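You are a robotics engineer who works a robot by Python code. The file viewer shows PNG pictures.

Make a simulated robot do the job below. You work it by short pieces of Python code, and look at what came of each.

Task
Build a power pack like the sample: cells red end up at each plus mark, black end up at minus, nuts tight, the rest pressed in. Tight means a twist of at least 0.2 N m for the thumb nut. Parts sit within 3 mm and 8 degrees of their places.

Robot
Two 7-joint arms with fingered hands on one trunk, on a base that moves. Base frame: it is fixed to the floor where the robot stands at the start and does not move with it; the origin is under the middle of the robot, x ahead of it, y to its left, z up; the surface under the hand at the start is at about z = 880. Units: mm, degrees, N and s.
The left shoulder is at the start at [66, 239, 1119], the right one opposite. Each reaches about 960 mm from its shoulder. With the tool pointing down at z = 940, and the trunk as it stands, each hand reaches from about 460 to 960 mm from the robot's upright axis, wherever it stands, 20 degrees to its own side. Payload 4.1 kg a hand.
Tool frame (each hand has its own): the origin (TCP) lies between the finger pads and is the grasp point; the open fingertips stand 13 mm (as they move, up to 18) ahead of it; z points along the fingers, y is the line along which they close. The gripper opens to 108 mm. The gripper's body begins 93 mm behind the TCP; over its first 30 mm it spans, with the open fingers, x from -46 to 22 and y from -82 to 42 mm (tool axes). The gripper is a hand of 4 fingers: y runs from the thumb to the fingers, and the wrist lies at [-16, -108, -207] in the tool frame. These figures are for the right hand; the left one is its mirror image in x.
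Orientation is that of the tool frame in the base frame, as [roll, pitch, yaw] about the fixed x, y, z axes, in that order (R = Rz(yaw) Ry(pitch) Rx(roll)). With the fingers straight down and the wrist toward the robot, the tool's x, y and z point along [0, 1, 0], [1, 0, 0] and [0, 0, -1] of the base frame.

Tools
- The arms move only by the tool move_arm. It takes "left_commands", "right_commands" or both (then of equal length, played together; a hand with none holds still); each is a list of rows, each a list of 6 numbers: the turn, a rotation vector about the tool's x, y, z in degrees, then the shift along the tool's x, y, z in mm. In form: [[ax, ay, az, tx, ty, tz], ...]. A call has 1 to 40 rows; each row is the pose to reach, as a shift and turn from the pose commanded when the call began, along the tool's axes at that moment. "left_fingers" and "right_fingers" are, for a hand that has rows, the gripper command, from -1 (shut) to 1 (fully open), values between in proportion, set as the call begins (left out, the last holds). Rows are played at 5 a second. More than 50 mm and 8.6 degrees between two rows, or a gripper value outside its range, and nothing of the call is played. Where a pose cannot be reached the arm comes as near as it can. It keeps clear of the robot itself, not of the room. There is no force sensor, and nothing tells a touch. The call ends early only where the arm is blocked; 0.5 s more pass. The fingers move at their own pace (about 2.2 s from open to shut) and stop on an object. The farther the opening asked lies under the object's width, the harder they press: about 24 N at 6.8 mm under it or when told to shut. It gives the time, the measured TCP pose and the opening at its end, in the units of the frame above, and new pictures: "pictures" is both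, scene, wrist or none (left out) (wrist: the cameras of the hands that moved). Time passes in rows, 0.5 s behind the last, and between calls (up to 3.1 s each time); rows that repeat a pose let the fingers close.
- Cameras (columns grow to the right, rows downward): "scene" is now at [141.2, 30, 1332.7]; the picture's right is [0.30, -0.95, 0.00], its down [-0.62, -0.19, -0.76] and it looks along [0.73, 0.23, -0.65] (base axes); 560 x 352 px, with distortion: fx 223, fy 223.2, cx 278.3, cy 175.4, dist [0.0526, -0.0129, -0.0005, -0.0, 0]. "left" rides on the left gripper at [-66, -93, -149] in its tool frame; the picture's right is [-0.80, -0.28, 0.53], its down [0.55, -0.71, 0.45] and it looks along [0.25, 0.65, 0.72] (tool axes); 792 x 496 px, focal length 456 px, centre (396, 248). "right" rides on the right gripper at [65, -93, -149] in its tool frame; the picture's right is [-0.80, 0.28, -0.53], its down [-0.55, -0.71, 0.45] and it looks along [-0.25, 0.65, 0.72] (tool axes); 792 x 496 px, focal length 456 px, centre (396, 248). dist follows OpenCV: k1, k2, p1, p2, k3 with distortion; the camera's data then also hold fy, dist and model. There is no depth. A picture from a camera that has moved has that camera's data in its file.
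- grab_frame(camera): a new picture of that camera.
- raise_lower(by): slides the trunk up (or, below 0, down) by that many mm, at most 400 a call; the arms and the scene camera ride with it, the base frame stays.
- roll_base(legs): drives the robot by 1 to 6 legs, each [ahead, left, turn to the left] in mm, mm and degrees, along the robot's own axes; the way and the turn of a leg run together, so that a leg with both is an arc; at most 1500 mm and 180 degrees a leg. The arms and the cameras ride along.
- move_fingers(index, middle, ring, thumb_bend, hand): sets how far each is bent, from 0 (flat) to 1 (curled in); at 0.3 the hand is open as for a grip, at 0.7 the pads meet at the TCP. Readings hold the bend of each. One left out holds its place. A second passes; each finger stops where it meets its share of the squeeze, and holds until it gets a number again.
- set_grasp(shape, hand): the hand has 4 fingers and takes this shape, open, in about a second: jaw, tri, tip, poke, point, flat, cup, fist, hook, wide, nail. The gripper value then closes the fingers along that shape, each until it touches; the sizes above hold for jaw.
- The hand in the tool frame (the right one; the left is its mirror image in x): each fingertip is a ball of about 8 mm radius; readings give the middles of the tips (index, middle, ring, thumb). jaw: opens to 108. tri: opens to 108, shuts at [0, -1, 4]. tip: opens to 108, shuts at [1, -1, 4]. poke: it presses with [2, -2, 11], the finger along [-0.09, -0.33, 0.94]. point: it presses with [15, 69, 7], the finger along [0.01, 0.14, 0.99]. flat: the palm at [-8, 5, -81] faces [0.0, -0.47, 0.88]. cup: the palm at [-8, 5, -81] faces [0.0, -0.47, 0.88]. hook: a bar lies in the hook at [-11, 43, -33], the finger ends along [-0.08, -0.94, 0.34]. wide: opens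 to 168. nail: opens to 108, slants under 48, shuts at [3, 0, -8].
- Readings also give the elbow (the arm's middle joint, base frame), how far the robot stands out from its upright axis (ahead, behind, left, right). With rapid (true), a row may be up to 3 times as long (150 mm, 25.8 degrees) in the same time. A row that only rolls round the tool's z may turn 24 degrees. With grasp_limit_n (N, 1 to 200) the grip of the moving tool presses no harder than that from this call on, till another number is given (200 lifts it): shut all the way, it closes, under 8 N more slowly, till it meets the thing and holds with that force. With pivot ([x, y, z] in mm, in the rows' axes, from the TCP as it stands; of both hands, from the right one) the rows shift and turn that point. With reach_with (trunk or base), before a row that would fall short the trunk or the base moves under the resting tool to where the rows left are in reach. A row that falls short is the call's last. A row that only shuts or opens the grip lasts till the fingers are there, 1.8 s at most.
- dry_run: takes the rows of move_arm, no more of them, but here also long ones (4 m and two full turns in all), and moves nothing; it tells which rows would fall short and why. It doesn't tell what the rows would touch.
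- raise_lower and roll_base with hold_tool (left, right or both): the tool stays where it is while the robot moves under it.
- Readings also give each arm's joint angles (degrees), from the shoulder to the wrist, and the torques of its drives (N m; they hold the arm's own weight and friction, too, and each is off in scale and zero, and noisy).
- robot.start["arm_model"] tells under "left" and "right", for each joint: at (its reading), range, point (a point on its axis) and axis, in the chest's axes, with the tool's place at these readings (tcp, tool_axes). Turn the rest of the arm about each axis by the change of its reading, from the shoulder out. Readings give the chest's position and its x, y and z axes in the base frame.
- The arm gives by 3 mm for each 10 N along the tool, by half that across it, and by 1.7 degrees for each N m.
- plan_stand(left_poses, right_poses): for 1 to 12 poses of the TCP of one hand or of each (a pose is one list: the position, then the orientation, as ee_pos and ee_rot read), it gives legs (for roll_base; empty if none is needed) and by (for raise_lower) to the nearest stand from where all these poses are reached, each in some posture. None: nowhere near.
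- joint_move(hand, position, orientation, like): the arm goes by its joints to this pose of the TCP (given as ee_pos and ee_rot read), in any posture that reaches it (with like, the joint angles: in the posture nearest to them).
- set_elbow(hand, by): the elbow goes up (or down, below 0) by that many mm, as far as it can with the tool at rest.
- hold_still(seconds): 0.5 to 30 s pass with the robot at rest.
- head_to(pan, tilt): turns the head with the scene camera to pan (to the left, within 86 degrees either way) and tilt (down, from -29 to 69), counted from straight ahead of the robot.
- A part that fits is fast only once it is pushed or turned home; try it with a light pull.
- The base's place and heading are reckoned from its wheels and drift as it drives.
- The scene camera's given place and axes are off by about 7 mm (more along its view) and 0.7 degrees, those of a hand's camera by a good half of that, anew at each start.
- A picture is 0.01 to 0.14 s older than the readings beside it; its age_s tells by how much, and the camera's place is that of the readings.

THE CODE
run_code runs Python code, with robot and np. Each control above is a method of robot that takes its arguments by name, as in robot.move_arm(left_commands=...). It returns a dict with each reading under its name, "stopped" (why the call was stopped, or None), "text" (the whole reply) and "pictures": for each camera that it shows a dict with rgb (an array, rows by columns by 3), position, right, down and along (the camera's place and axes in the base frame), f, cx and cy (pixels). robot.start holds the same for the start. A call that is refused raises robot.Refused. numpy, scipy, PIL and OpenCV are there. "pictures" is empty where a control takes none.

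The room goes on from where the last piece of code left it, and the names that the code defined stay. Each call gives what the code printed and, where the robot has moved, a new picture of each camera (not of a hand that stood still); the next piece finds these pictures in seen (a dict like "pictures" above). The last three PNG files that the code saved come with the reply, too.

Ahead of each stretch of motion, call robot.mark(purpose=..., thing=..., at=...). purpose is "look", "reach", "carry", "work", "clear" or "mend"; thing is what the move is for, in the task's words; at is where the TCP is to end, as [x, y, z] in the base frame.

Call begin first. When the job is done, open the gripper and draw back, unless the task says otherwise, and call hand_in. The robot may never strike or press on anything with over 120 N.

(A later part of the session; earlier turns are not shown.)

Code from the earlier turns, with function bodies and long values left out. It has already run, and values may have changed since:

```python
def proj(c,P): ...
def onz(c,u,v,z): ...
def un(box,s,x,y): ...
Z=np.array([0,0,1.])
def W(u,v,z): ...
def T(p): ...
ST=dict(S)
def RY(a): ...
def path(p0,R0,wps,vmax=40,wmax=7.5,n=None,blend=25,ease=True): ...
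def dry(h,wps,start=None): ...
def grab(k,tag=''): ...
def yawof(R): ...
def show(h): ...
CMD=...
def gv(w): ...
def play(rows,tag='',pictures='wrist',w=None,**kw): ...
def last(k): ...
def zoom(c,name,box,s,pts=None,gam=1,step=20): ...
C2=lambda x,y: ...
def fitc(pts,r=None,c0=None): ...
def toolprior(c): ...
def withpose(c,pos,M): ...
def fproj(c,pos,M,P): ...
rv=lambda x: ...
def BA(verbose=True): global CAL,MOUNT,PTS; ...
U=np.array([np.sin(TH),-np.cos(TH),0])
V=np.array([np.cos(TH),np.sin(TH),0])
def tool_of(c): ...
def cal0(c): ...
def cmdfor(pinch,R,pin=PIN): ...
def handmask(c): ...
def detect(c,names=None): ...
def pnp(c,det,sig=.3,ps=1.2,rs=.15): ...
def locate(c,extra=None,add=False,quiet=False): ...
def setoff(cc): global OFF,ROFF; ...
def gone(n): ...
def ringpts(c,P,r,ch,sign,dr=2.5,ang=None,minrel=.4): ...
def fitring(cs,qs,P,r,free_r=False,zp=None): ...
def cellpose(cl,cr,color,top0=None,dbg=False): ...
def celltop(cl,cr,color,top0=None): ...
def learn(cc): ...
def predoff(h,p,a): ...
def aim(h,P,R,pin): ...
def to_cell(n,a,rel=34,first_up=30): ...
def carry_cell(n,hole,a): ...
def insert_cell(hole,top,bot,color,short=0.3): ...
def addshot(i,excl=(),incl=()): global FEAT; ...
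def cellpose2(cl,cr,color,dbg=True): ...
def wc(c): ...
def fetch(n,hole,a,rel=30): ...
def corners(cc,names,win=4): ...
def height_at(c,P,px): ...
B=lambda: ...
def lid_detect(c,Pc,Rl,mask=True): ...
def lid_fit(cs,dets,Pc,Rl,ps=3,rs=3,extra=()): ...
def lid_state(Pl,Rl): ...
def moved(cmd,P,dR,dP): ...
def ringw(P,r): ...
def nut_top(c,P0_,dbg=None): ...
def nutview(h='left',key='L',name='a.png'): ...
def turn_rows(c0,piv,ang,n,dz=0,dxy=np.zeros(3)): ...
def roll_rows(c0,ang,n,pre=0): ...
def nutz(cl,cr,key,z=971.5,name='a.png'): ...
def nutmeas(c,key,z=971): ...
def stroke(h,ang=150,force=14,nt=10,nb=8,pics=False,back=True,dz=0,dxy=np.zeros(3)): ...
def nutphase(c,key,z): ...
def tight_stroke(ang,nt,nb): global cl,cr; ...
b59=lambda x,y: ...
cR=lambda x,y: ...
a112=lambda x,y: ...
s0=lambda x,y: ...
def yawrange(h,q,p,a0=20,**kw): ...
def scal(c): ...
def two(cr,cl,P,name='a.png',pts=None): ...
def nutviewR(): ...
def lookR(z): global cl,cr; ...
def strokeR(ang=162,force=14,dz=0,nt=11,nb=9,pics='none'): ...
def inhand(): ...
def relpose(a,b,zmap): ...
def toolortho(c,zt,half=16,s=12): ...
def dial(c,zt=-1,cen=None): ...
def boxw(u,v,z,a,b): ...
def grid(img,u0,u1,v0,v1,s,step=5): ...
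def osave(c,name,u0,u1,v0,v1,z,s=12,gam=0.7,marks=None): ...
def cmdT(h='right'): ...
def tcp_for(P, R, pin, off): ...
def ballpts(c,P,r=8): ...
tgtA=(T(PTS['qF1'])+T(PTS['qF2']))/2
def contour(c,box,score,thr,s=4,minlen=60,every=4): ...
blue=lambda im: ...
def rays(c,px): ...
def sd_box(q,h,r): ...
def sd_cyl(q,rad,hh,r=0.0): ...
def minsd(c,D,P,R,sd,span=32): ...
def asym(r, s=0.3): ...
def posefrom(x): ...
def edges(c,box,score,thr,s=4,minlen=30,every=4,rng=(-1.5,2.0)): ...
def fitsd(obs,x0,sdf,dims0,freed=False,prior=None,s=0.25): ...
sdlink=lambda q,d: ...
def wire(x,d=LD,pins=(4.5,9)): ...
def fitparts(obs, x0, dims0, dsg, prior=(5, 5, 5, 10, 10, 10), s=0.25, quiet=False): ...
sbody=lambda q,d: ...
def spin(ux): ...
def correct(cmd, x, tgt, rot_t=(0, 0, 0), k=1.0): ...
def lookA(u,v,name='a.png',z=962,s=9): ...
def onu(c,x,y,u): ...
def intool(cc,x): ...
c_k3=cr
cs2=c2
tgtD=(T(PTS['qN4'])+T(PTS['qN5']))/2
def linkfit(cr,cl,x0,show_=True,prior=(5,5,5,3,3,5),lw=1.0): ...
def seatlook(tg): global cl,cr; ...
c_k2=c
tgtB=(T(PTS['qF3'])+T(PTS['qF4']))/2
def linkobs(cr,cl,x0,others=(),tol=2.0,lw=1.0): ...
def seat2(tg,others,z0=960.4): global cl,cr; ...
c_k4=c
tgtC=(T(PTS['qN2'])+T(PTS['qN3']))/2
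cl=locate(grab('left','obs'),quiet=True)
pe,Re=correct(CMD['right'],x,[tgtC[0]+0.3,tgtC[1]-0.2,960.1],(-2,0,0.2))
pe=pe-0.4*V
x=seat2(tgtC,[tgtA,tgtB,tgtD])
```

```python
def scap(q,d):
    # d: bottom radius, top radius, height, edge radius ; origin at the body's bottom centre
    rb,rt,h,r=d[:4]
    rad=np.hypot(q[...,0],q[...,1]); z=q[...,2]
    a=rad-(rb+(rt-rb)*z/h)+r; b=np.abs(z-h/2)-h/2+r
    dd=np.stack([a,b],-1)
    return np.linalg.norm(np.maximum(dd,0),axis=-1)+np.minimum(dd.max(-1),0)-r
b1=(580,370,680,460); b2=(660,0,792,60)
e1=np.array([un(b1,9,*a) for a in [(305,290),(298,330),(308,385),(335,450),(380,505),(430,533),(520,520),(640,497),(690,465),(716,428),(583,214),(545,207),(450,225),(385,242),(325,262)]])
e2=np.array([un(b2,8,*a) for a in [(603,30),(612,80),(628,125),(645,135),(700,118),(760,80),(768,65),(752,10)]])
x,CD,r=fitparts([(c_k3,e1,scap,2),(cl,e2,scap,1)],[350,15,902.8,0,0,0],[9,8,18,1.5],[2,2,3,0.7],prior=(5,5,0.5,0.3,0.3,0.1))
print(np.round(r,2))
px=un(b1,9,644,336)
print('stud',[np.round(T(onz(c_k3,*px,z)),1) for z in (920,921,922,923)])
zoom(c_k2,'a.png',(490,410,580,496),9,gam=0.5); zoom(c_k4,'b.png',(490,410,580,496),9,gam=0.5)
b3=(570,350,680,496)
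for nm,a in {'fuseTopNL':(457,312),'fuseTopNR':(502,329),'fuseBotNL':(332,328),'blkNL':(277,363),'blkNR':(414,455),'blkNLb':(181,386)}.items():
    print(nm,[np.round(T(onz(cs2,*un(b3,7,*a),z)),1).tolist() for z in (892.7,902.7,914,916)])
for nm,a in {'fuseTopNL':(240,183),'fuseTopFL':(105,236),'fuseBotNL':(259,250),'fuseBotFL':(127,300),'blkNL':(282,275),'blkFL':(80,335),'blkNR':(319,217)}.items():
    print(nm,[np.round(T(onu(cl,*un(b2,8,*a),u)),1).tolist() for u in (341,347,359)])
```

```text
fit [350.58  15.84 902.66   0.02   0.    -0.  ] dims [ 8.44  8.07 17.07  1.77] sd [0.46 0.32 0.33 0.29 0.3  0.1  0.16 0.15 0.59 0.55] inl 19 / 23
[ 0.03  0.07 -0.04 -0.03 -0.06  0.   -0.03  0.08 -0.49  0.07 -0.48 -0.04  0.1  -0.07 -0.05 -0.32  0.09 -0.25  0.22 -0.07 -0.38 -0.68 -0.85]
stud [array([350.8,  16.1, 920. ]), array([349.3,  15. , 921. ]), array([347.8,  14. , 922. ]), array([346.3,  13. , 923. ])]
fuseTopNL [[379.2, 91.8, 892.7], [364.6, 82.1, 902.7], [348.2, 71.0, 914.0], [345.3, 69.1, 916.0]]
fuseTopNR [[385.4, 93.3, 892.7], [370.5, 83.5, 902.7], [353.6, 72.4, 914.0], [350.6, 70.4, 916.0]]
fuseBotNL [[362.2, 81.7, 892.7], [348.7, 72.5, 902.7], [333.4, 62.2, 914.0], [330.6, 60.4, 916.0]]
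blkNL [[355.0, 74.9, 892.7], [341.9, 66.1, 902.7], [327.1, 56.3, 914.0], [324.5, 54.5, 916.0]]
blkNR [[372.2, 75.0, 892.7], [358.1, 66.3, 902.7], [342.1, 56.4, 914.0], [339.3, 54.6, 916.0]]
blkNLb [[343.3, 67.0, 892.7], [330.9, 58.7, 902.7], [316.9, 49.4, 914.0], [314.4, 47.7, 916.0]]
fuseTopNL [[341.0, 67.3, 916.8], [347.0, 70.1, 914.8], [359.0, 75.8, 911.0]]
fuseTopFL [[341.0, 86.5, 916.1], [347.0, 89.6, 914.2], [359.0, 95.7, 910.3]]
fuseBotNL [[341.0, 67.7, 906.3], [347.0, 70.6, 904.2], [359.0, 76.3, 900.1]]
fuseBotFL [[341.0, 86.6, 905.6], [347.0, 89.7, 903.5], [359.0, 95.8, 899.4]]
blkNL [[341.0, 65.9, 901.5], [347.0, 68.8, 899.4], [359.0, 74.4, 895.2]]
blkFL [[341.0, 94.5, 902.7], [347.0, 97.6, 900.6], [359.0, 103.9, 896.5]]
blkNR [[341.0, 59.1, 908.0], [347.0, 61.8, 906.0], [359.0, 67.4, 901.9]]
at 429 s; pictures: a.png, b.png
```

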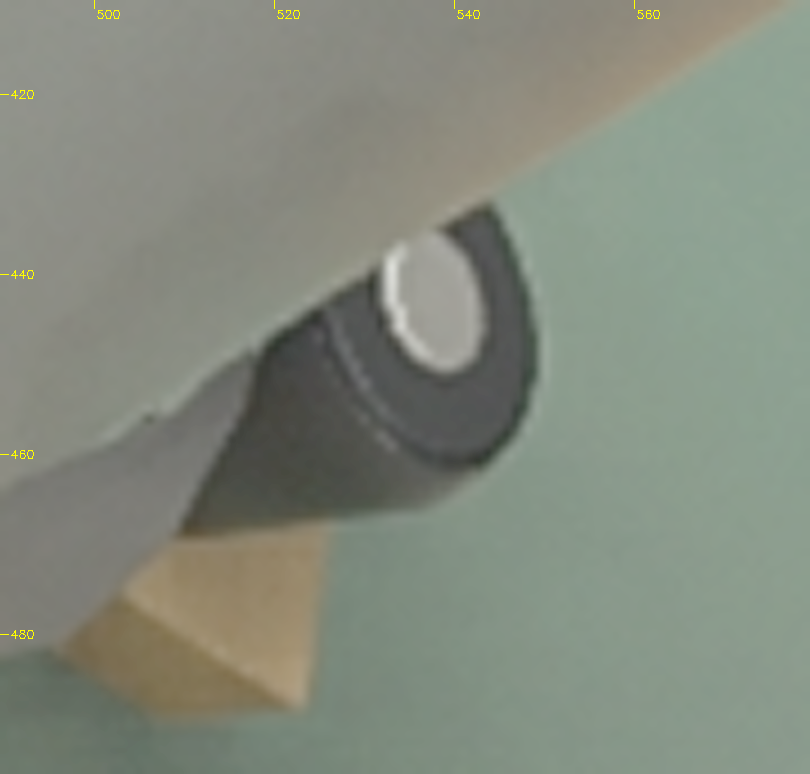

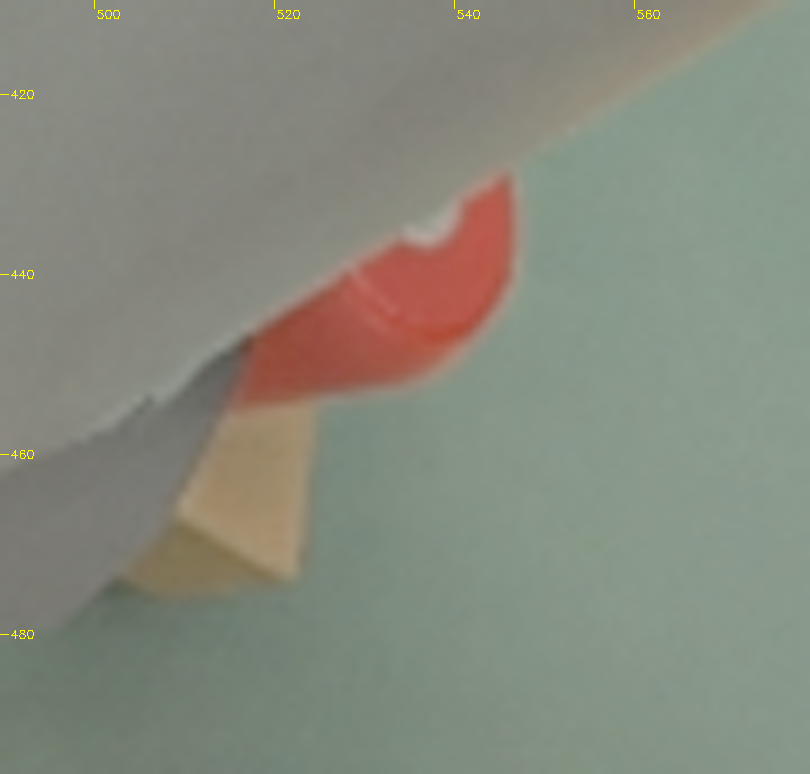

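```python
PINC=np.array([0.4,-1.5,4.0])
R1=RY(-45)
pg=tcp_for((350.3,15.4,916.6),R1,PINC,(0.3,-0.5,-0.2))
print(T(pg))
d=dry('right',[(W(-12,-12,1002),RY(0)),(pg+Z*60,R1),(pg,R1)])
print(d if isinstance(d,str) else (d.get('text','')[:400] if d else d))
```

```text
[351.34  16.68 920.8 ]
every row is in reach
right fingertips at the last pose, as now bent (base frame): [[706.0, -221.0, 917.0], [690.0, -224.0, 984.0], [680.0, -239.0, 992.0], [684.0, -211.0, 918.0]]
at 429 s; pictures: scene
```

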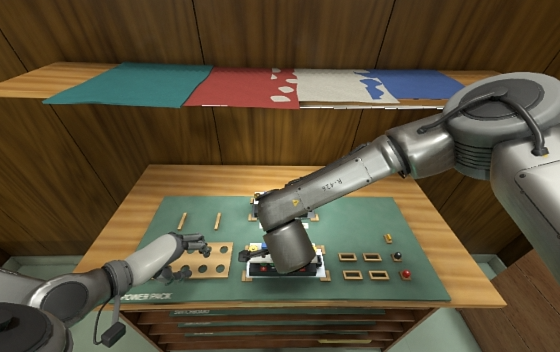

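```python
p,R=CMD['right']
robot.mark(purpose='clear',thing='blue link',at=[float(a) for a in p+Z*14])
r=play({'right':[(p-Z*1.5-V*1.6,R),(p-Z*1.2-V*2.4,R),(p+Z*3-V*2.4,R),(p+Z*13-V*2.4,R)]},'rel C',w={'right':15.5},pictures='none')
robot.mark(purpose='reach',thing='black cap',at=[float(a) for a in pg])
p,R=CMD['right']
rows=path(p,R,[(W(5,-10,1003),RY(-4)),(W(310,14,1003),R1),(pg+Z*45,R1),(pg+Z*17,R1)],vmax=44,blend=25)+[(pg+Z*7,R1),(pg,R1)]
r=play({'right':rows},'at blk',w={'right':34})
show('right')
c=last('right'); cl=locate(grab('left','obs'),quiet=True); cr=cal0(c)
zoom(cl,'b.png',(480,60,700,260),5,gam=0.7)
zoom(cr,'a.png',(290,250,460,420),6,gam=0.5)
```

```text
right n=4 t=429.9 cmd [-12.71 -12.42 981.79] yaw -1.2 err [-0.42 -0.12  1.71] [0.1  0.14 0.17] w=15.0 tips [1.5, 15.2, 5.0] [0.7, -16.3, 3.2] q [104, 15, -102, 110, -128, 67, -65]
["right joints allow a turn about the tool's z of: [290.0, -140.0]"]
right n=13 t=433.0 cmd [351.34  16.68 920.8 ] yaw -45.0 err [ 0.78 -0.46 -0.1 ] [-0.07  0.07  0.02] w=31.4 tips [-0.5, 25.6, 5.1] [-2.1, -25.0, 3.4] q [92, 48, -116, 105, -131, 62, -57]
["right joints allow a turn about the tool's z of: [280.0, -140.0]"]
right t 433.0 uvz [352.13  16.22 920.7 ] yaw -44.98 zaxis [-0.07 -0.07] w 31.4 tips [[-0.5, 25.6, 5.1], [-9.1, -3.6, -50.9], [-27.0, -7.7, -60.4], [-2.1, -25.0, 3.4]] q [92.2, 48.5, -116.3, 105.2, -131.4, 62.3, -56.9] chest [104.3, 1.2, 1307.0]
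at 433 s; pictures: scene, right, b.png, a.png
```

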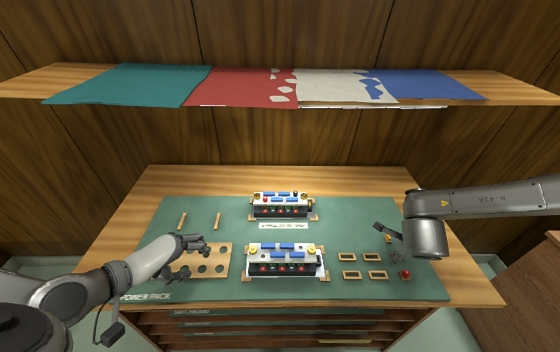

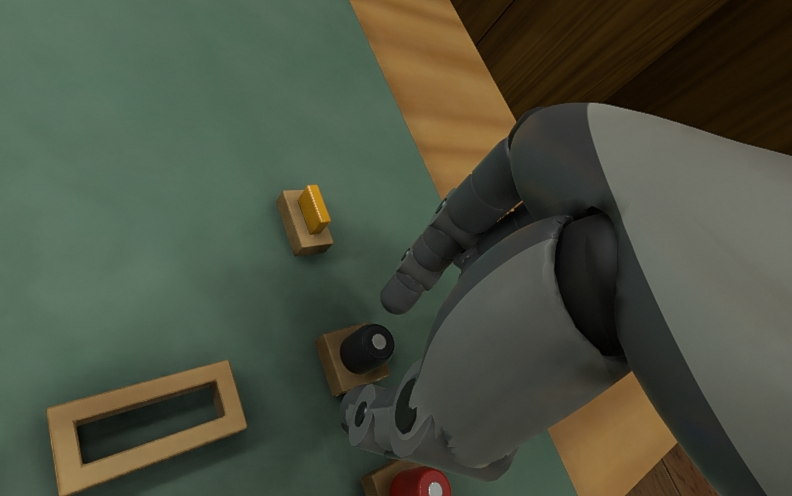

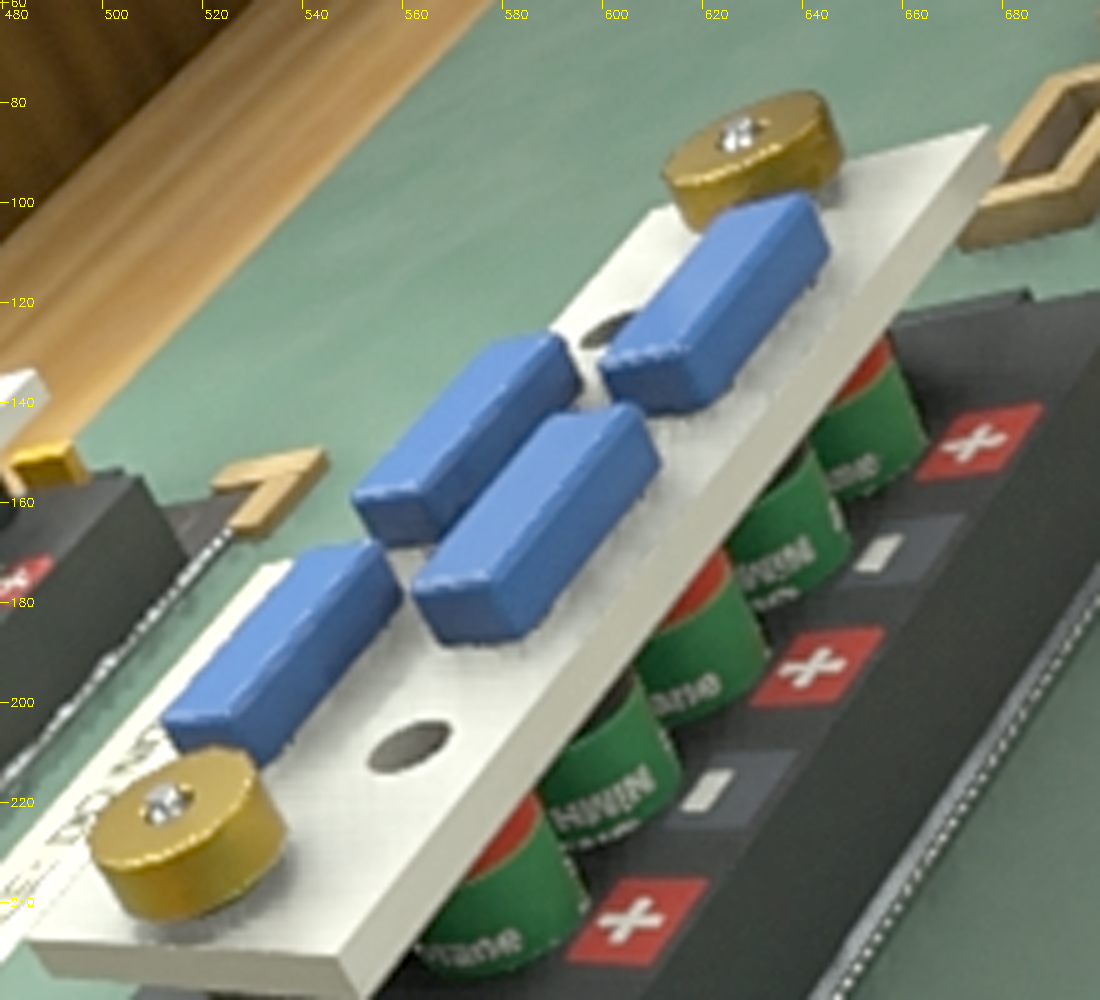

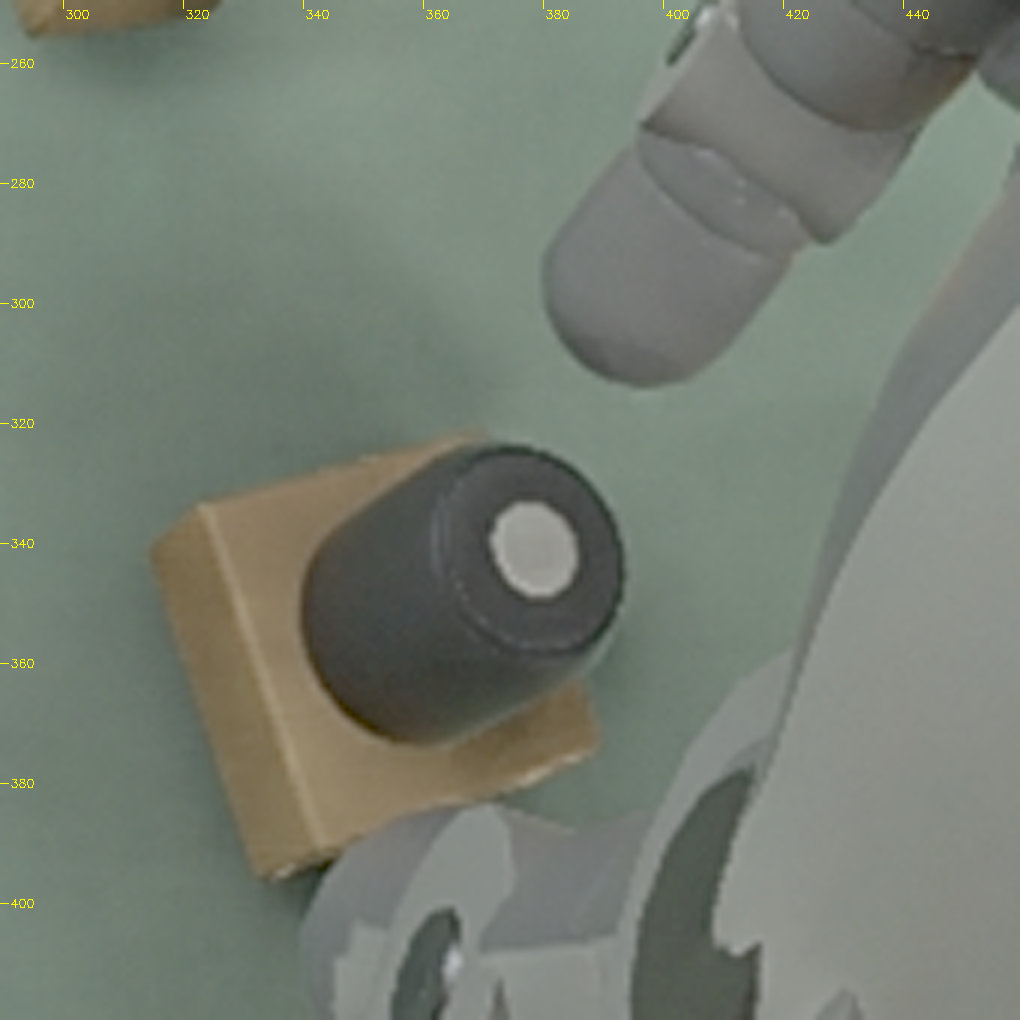

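```python
c_blk=cr
tp,tR=tool_of(cr)[:2]; print(T(tp))
b=(290,250,460,420)
e=np.array([un(b,6,*a) for a in [(510,445),(560,455),(600,490),(622,545),(620,610),(600,665),(530,708),(460,738),(410,744),(350,718),(312,665),(303,600),(325,545),(380,500),(440,462)]])
x,dd,r=fitparts([(cr,e,scap,2)],[350.3,15.4,902.7,0,0,0],[8.2,8.1,17.6,2],[0.3,0.3,0.7,0.5],prior=(5,5,0.5,0.3,0.3,0.1))
print('in tool',intool(cr,x))
px=un(b,6,535,549)
for z in (920,921,922): 
    X=onz(cr,*px,z); print(z,np.round(T(X),1),np.round((X-tp)@tR,1))
print('red',[np.round(T(onz(cr,434.6,490,z)),1) for z in (920,921)])
osave(cr,'a.png',235,385,-55,105,902.7,6,gam=0.5)
zoom(cr,'b.png',(265,170,355,265),10,gam=0.5)
zoom(cl,'c.png',(660,0,792,60),8,gam=0.5)
```

```text
[352.57  16.94 921.49]
fit [349.82  17.99 902.74   0.12   0.02   0.  ] dims [ 8.21  8.27 17.68  2.02] sd [0.4  0.11 0.5  0.28 0.3  0.1  0.16 0.14 0.51 0.38] inl 14 / 15
in tool [ 2.67 -1.19 18.75]
920 [350.5  18.3 920. ] [ 2.5 -0.5  1.5]
921 [349.8  18.2 921. ] [ 2.9 -1.1  0.5]
922 [349.1  18.1 922. ] [ 3.2 -1.7 -0.5]
red [array([350.6, -36.6, 920. ]), array([349.9, -36.4, 921. ])]
at 433 s; pictures: a.png, b.png, c.png
```

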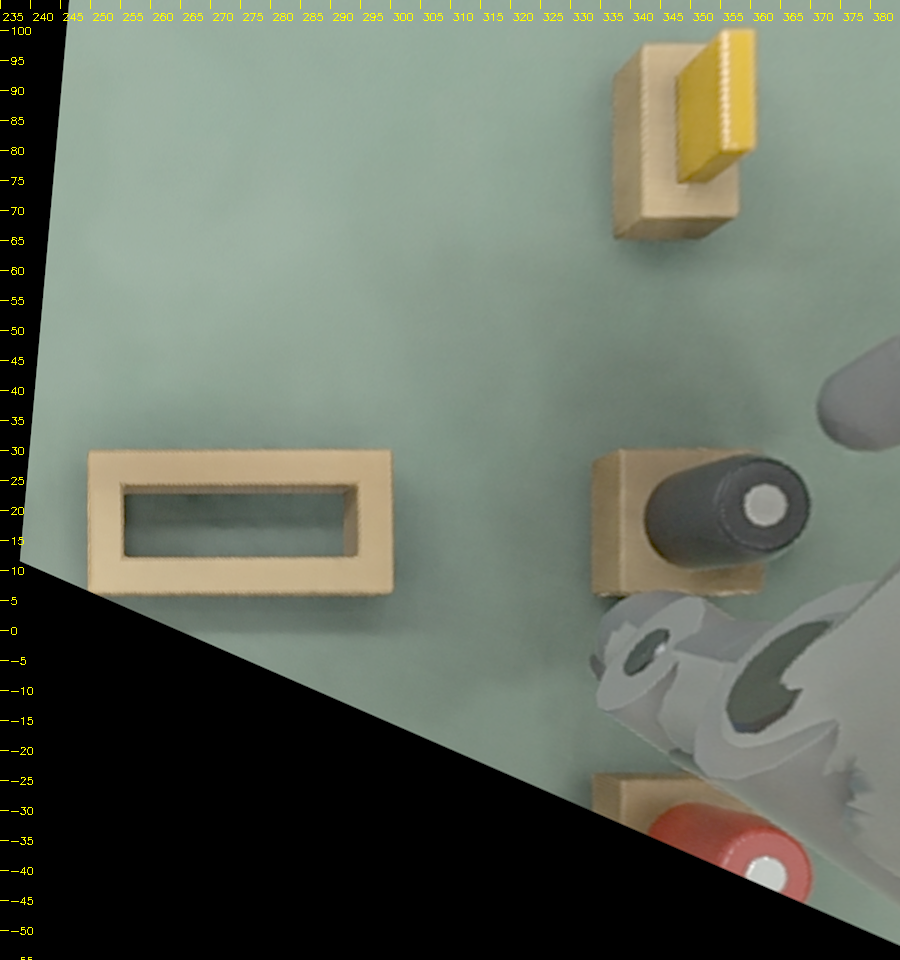

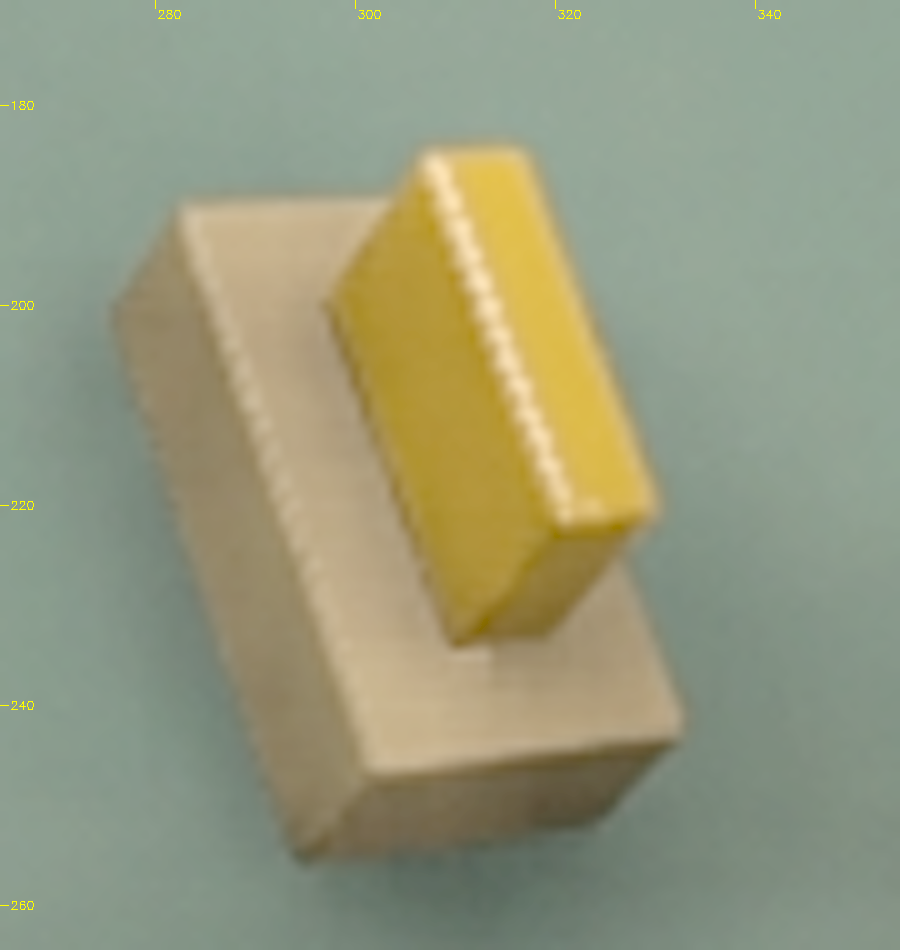

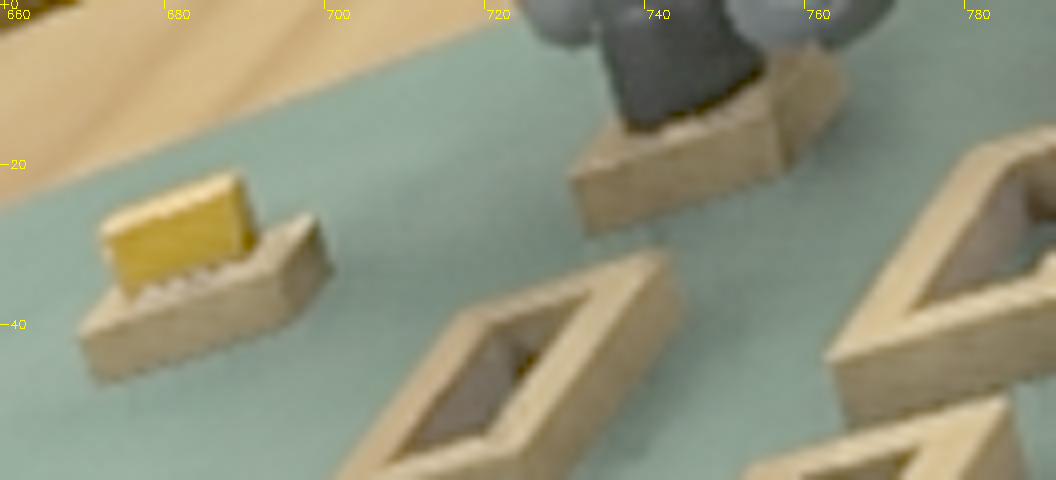

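```python
p,R=CMD['right']; p=p+R@np.array([2.0,0.3,0.7])
r=play({'right':[(p,R)]*5},'grip blk',w={'right':0},grasp_limit_n=20)
print(ST['right_fingertips'])
cr=cal0(last('right'))
zoom(cr,'a.png',(290,250,460,420),6,gam=0.5)
```

```text
right n=5 t=434.4 cmd [350.14  18.3  920.1 ] yaw -45.0 err [ 0.05 -0.29  0.8 ] [-0.    0.14  0.02] w=11.0 tips [1.4, 10.2, 3.3] [0.1, -16.2, 2.5] q [92, 48, -116, 105, -131, 62, -57]
["right joints allow a turn about the tool's z of: [280.0, -140.0]"]
[[1.4, 10.2, 3.3], [-9.4, -3.5, -54.7], [-26.9, -6.3, -64.1], [0.1, -16.2, 2.5]]
at 434 s; pictures: scene, right, a.png
```

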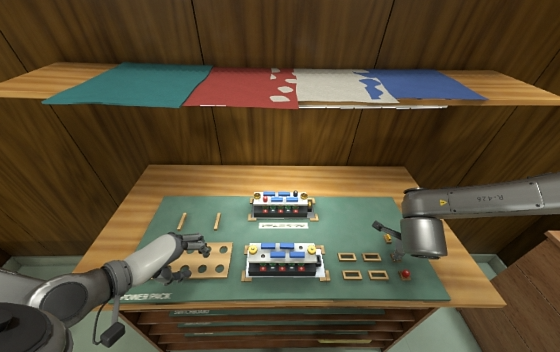

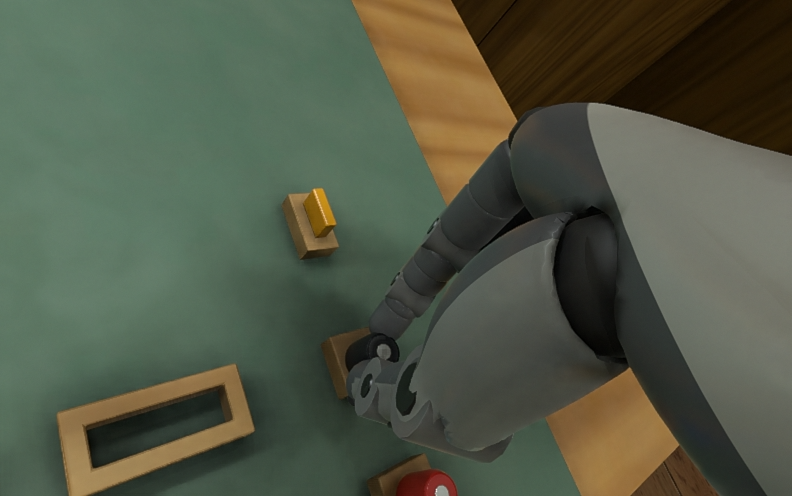

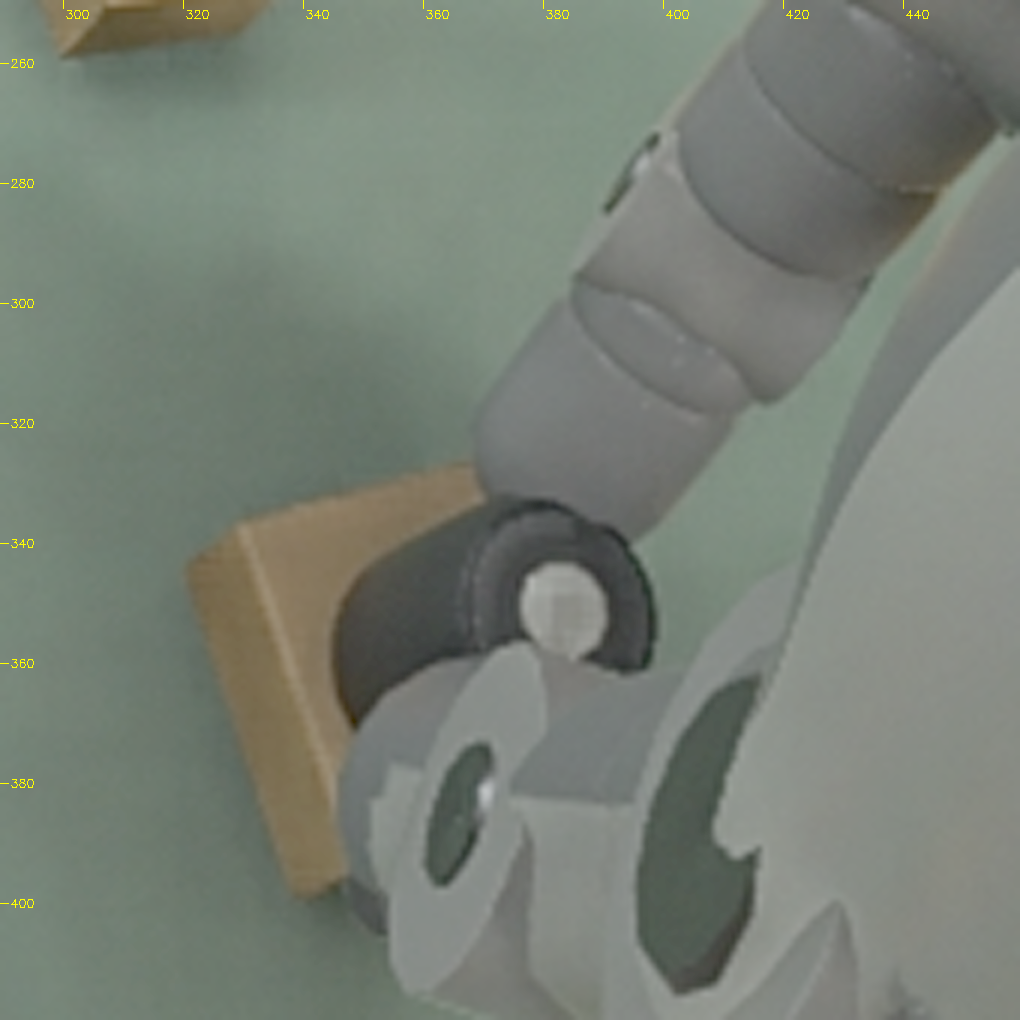

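```python
p,R=CMD['right']
tgK=T(PTS['qF5'])
ph=W(tgK[0],tgK[1]+0.3,0)-R@np.array([0.7,-2.5,0])-0.8*U+1.2*V; ph[2]=990
robot.mark(purpose='carry',thing='black cap',at=[float(x) for x in ph-Z*19])
rows=[(p+Z*d,R) for d in (3,9,18)]
rows+=path(p+Z*18,R,[(W(325,18,1010),R),(ph+U*6+Z*20,R),(ph,R)],vmax=44,blend=25)
r=play({'right':rows},'hover K')
try: cr=locate(last('right'))
except Exception as e: cr=cal0(last('right')); print('noloc')
cl=locate(grab('left','obs'),quiet=True)
tp,tR=tool_of(cr)[:2]
Pc=tp+tR@np.array([0.7,-2.5,14])
pc=proj(cl,[Pc])[0].astype(int); bK=(pc[0]-40,pc[1]-40,pc[0]+40,pc[1]+40); print(bK)
zoom(cl,'a.png',bK,12,gam=0.5)
zoom(cr,'b.png',(320,300,430,410),9,gam=0.5)
```

```text
right n=13 t=437.5 cmd [ 55.95  16.01 990.  ] yaw -45.0 err [-1.4   1.54  1.  ] [-0.07  0.07  0.02] w=8.9 tips [1.4, 10.2, 3.3] [0.1, -16.2, 2.5] q [103, 15, -102, 99, -111, 84, -44]
["right joints allow a turn about the tool's z of: [250.0, -200.0]"]
loc right#210 n=3/3 rms 0.13 tool [ 56.55  15.81 990.78] yaw -45.01 sd [0.17 0.29 0.46] tool-cmd [ 0.61 -0.2   0.78] [-0.09  0.11 -0.01] ['sp3', 'sp5', 'qF5'] []
(np.int64(549), np.int64(61), np.int64(629), np.int64(141))
at 437 s; pictures: scene, right, a.png, b.png
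```

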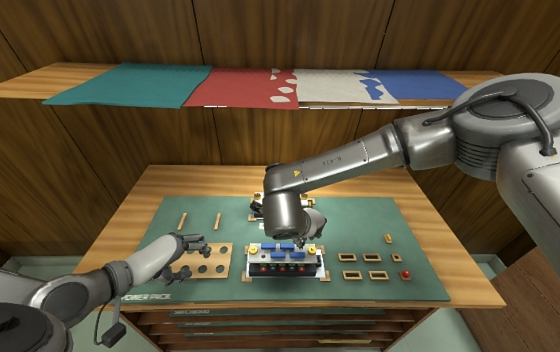

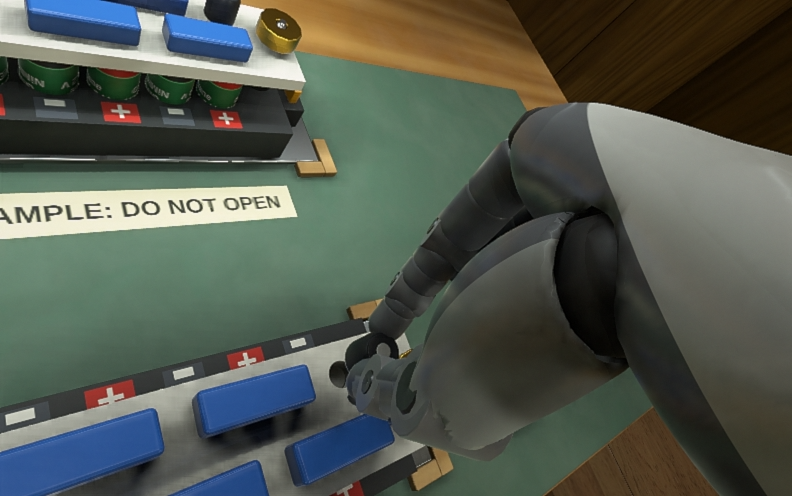

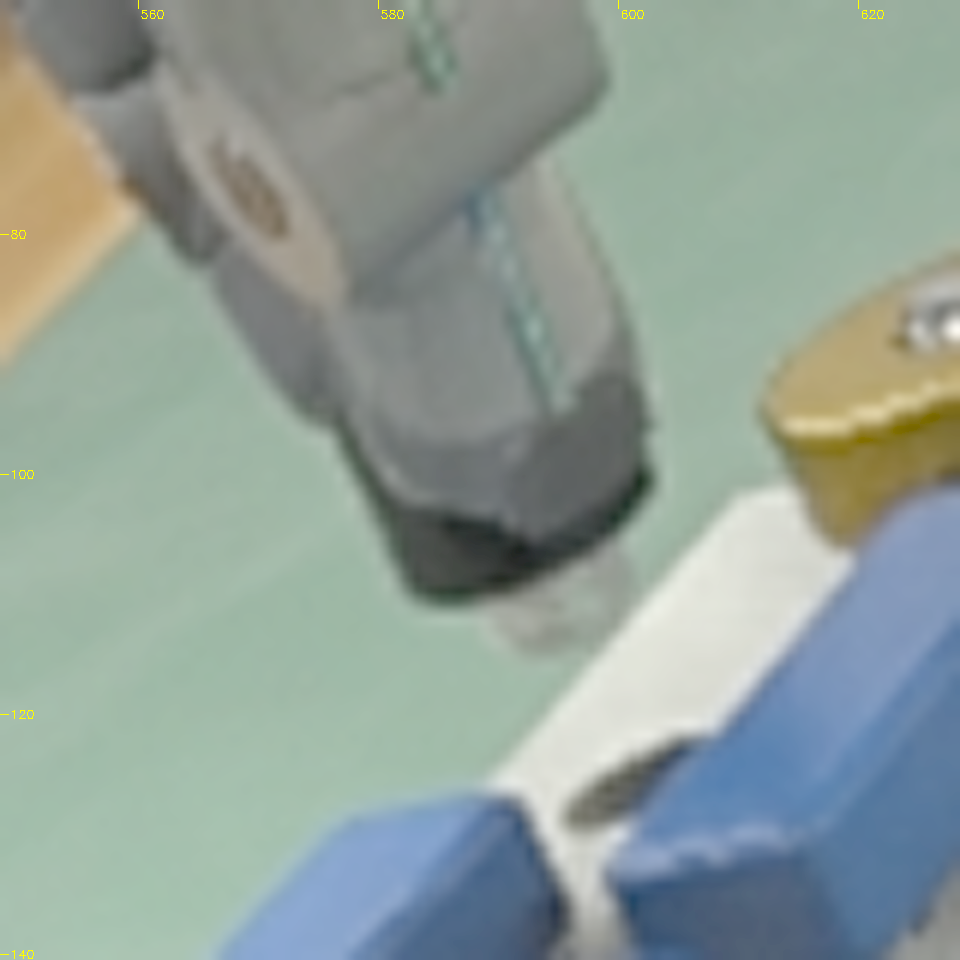

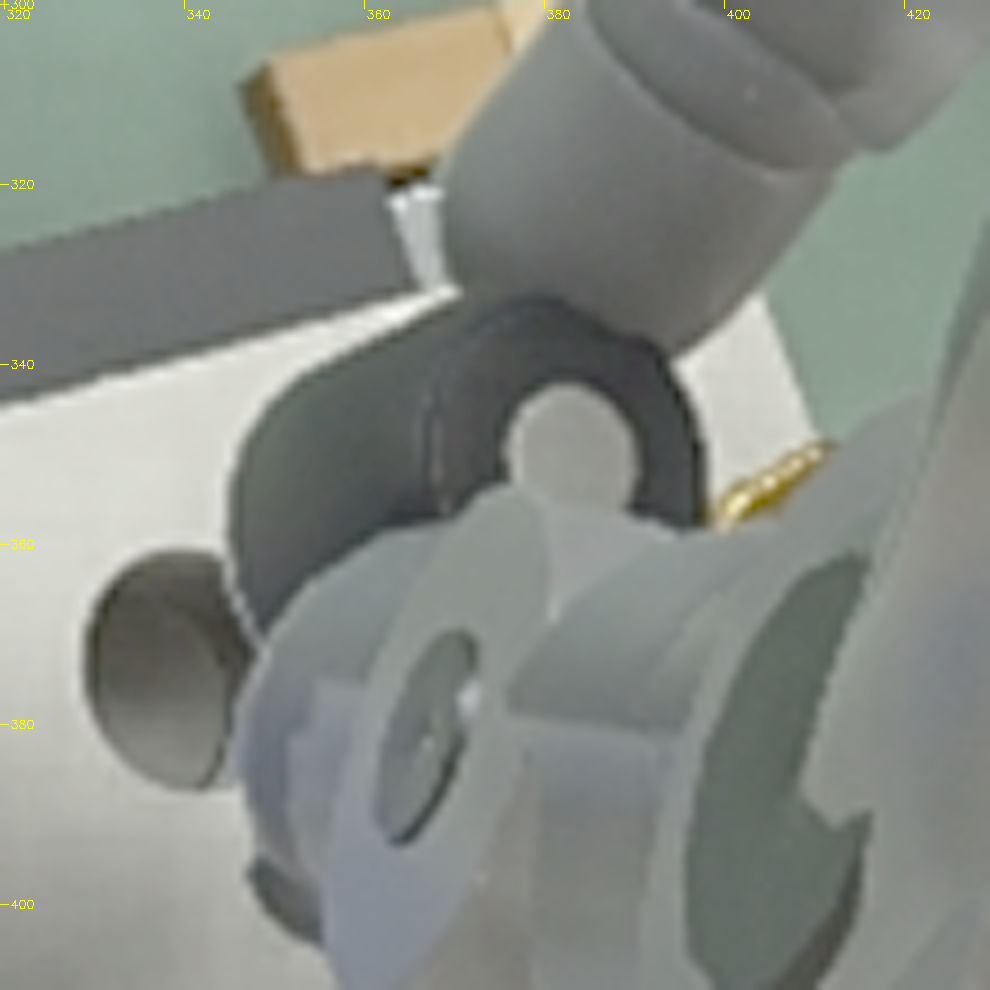

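```python
c=last('right')
ex=corners(cr,['labFR','labNR'])
cr=locate(c,extra=ex)
bK=tuple(int(a) for a in bK); bR=(320,300,430,410)
eL=np.array([un(bK,12,*a) for a in [(337,440),(365,500),(402,580),(418,599),(450,603),(500,594),(560,571),(610,540),(645,505),(656,480)]])
eP=np.array([un(bK,12,*a) for a in [(484,606),(497,635),(525,655),(560,656),(600,638),(628,610),(636,580),(620,545)]])
eR=np.array([un(bR,9,*a) for a in [(440,305),(380,335),(310,372),(262,412),(235,465),(226,520),(232,575),(252,628),(672,365),(698,420),(708,480),(706,520)]])
eS=np.array([un(bR,9,*a) for a in [(506,455),(515,415),(540,390),(570,382),(605,392),(630,425),(639,465),(633,505)]])
scpin=lambda q,d: sd_cyl(q-np.array([0,0,-d[5]+6]),d[4],6,d[6])
sstud=lambda q,d: sd_cyl(q-np.array([0,0,d[2]-0.2]),d[7],0.5,0.0)
CD=np.array([8.2,8.2,17.7,2.0,4.44,8.3,2.9,3.0])
tp,tR=tool_of(cr)[:2]
x0=np.r_[T(tp+tR@np.array([0.7,-2.5,18])),0,0,0]
x,dd,r=fitparts([(cl,eL,scap,2),(cl,eP,scpin,1.5),(cr,eR,scap,2),(cr,eS,sstud,2)],x0,CD,[0.2,0.2,0.3,0.3,0.3,0.7,0.5,0.3],prior=(5,5,5,8,8,0.1))
print(np.round(r,2)); print(intool(cr,x))
def capwire(x,d):
    P,R=posefrom(x); a=np.linspace(0,2*np.pi,24,endpoint=False); cs=np.c_[np.cos(a),np.sin(a)]
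    pts=np.vstack([np.c_[cs*r_,np.full(24,z)] for r_,z in [(d[0]-0.4,0.4),(d[1]-2,d[2]),(d[4],-6.5),(d[7],d[2]+0.3)]])
    return P+pts@R.T
P,R=posefrom(x); print('pin tip',T(P-R[:,2]*8.3),'top',T(P+R[:,2]*17.7))
zoom(cl,'a.png',bK,12,proj(cl,capwire(x,dd)),gam=0.5)
zoom(cr,'b.png',bR,9,proj(cr,capwire(x,dd)),gam=0.5)
```

```text
labFR [286.87 185.07] [-0.88  0.  ]
labNR [297.95 216.45] [-0.83 -0.15]
loc right#210 n=5/5 rms 0.20 tool [ 56.15  15.74 991.38] yaw -45.08 sd [0.17 0.32 0.46] tool-cmd [ 0.2  -0.26  1.38] [-0.2  -0.1  -0.08] ['sp3', 'sp5', 'qF5', 'labFR', 'labNR'] []
fit [ 55.34  13.84 972.02   1.32  -1.21   0.  ] dims [ 8.7   8.01 17.39  2.28  4.48  7.55  2.92  3.11] sd [0.19 0.14 0.17 0.66 1.18 0.1  0.11 0.13 0.25 0.23 0.13 0.32 0.45 0.1 ] inl 37 / 38
[-0.1  -0.29 -0.51 -0.25 -0.3  -0.25 -0.08  0.01  0.05 -0.01 -0.21 -0.19 -0.3  -0.15 -0.08  0.07  0.21  0.05  0.14  0.14  0.08  0.18  0.14  0.09  0.03 -0.01
 -0.12 -0.21 -0.29 -0.28 -0.1  -0.13 -0.05 -0.05  0.04 -0.04 -0.05  0.19]
[-0.7  -1.9  19.36]
pin tip [ 55.51  14.03 963.73] top [ 54.96  13.43 989.72]
at 437 s; pictures: a.png, b.png
```

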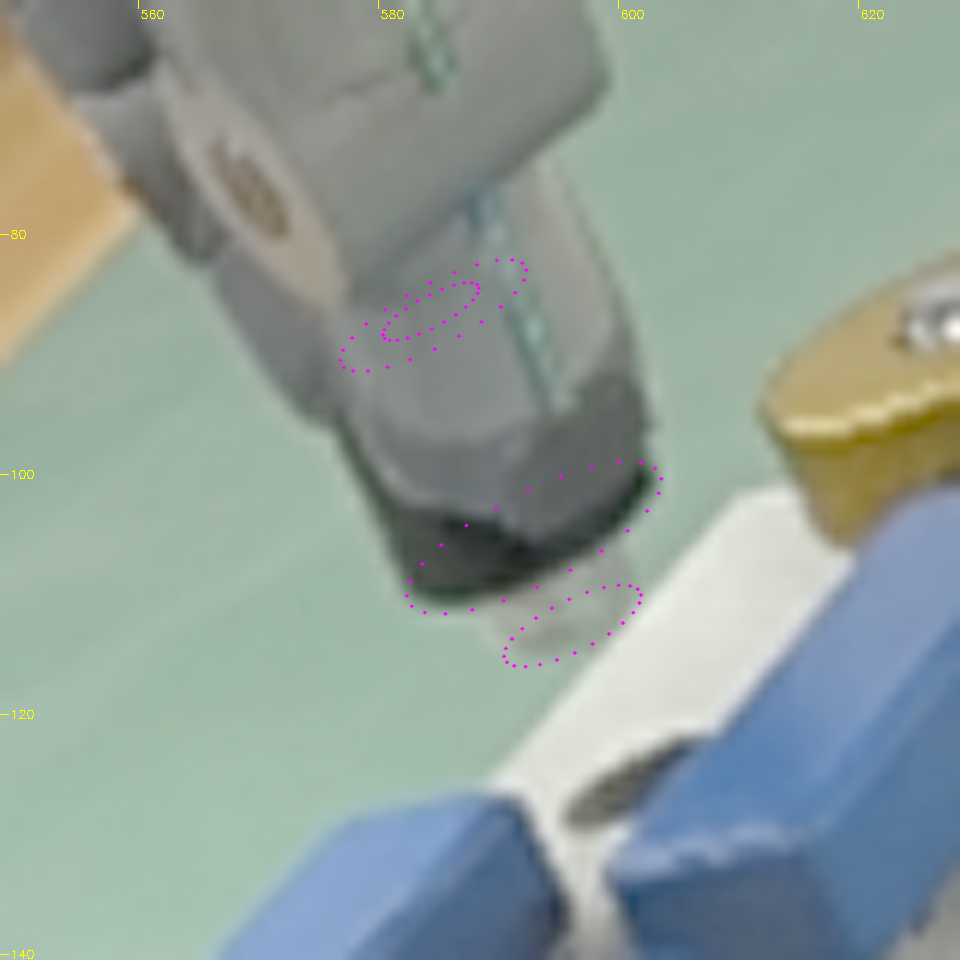

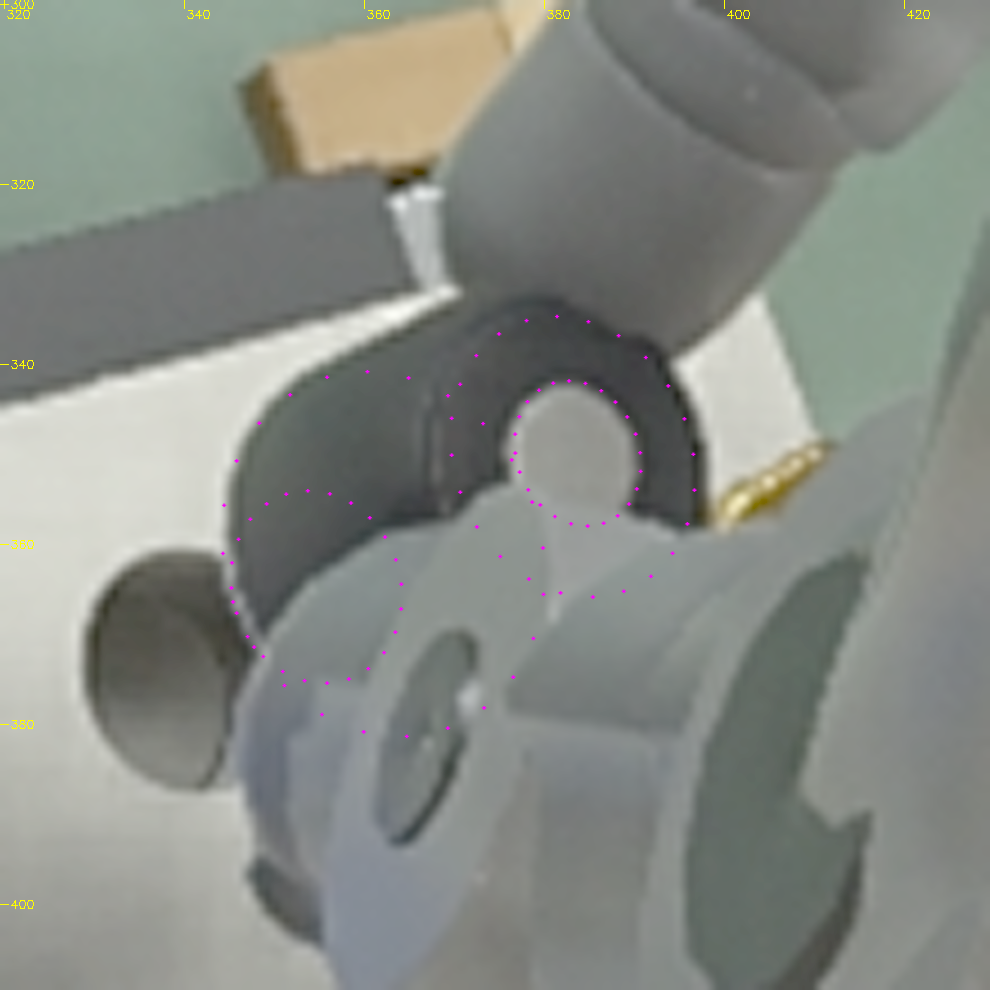

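```python
CDD=dd; xK=x.copy()
pe,Re=correct(CMD['right'],x,[tgK[0]+0.1,tgK[1]+0.0,954.1],(0.4,-0.5,0))
print(T(pe),yawof(Re))
r=play({'right':[(pe+Z*d,Re) for d in (14,10.5,7.5,4.5,2,0)]},'K in',pictures='none')
robot.mark(purpose='work',thing='black cap',at=[float(a) for a in pe])
assert np.abs(np.array(ST['right_ee_pos'])-pe).max()<4.5
r=play({'right':[(pe-Z*d,Re) for d in (2,4,5.5,5.5)]},'K press')
def caplook(tg,names=('labFR','labNR')):
    global cr,cl
    c=last('right')
    try: cr=locate(c,quiet=True)
    except Exception: cr=cal0(c)
    cr=locate(c,extra=corners(cr,list(names))); cl=locate(grab('left','obs'),quiet=True)
    xs=[tg[0]+0.2,tg[1]+0.3,954.0,0,0,0]
    pc=proj(cl,[W(tg[0],tg[1],962)])[0].astype(int); b=(int(pc[0]-35),int(pc[1]-35),int(pc[0]+35),int(pc[1]+35))
    zoom(cl,'a.png',b,12,proj(cl,capwire(xs,CDD)[:48]),gam=0.5)
    w_=capwire(xs,CDD); zoom(cr,'b.png',bR,9,proj(cr,np.vstack([w_[:24],w_[72:]])),gam=0.5)
    print(ST['right_joint torques'])
caplook(tgK)
```

```text
[ 55.42  15.69 972.03] -45.00297359955356
right n=6 t=439.2 cmd [ 55.42  15.69 972.03] yaw -45.0 err [0.45 2.69 1.97] [0.07 0.14 0.02] w=8.9 tips [1.4, 10.2, 3.3] [0.1, -16.2, 2.5] q [101, 15, -103, 98, -112, 82, -44]
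["right joints allow a turn about the tool's z of: [250.0, -200.0]"]
right n=4 t=440.5 cmd [ 55.42  15.69 966.53] yaw -45.0 err [-0.68  1.16  4.67] [0.14 0.21 0.02] w=9.0 tips [1.4, 10.2, 3.3] [0.1, -16.2, 2.5] q [100, 15, -103, 97, -113, 82, -44]
["right joints allow a turn about the tool's z of: [250.0, -200.0]"]
labFR [300.41 164.35] [-0.66  0.16]
labNR [312.18 197.01] [-0.61 -0.1 ]
loc right#212 n=4/4 rms 0.12 tool [ 56.05  14.63 971.9 ] yaw -44.97 sd [0.39 0.37 0.45] tool-cmd [ 0.63 -1.06  5.37] [0.14 0.18 0.03] ['sp3', 'sp5', 'labFR', 'labNR'] []
[15.68, 6.75, 4.34, 0.35, 0.85, 0.06, -0.08]
at 440 s; pictures: scene, right, a.png, b.png
```

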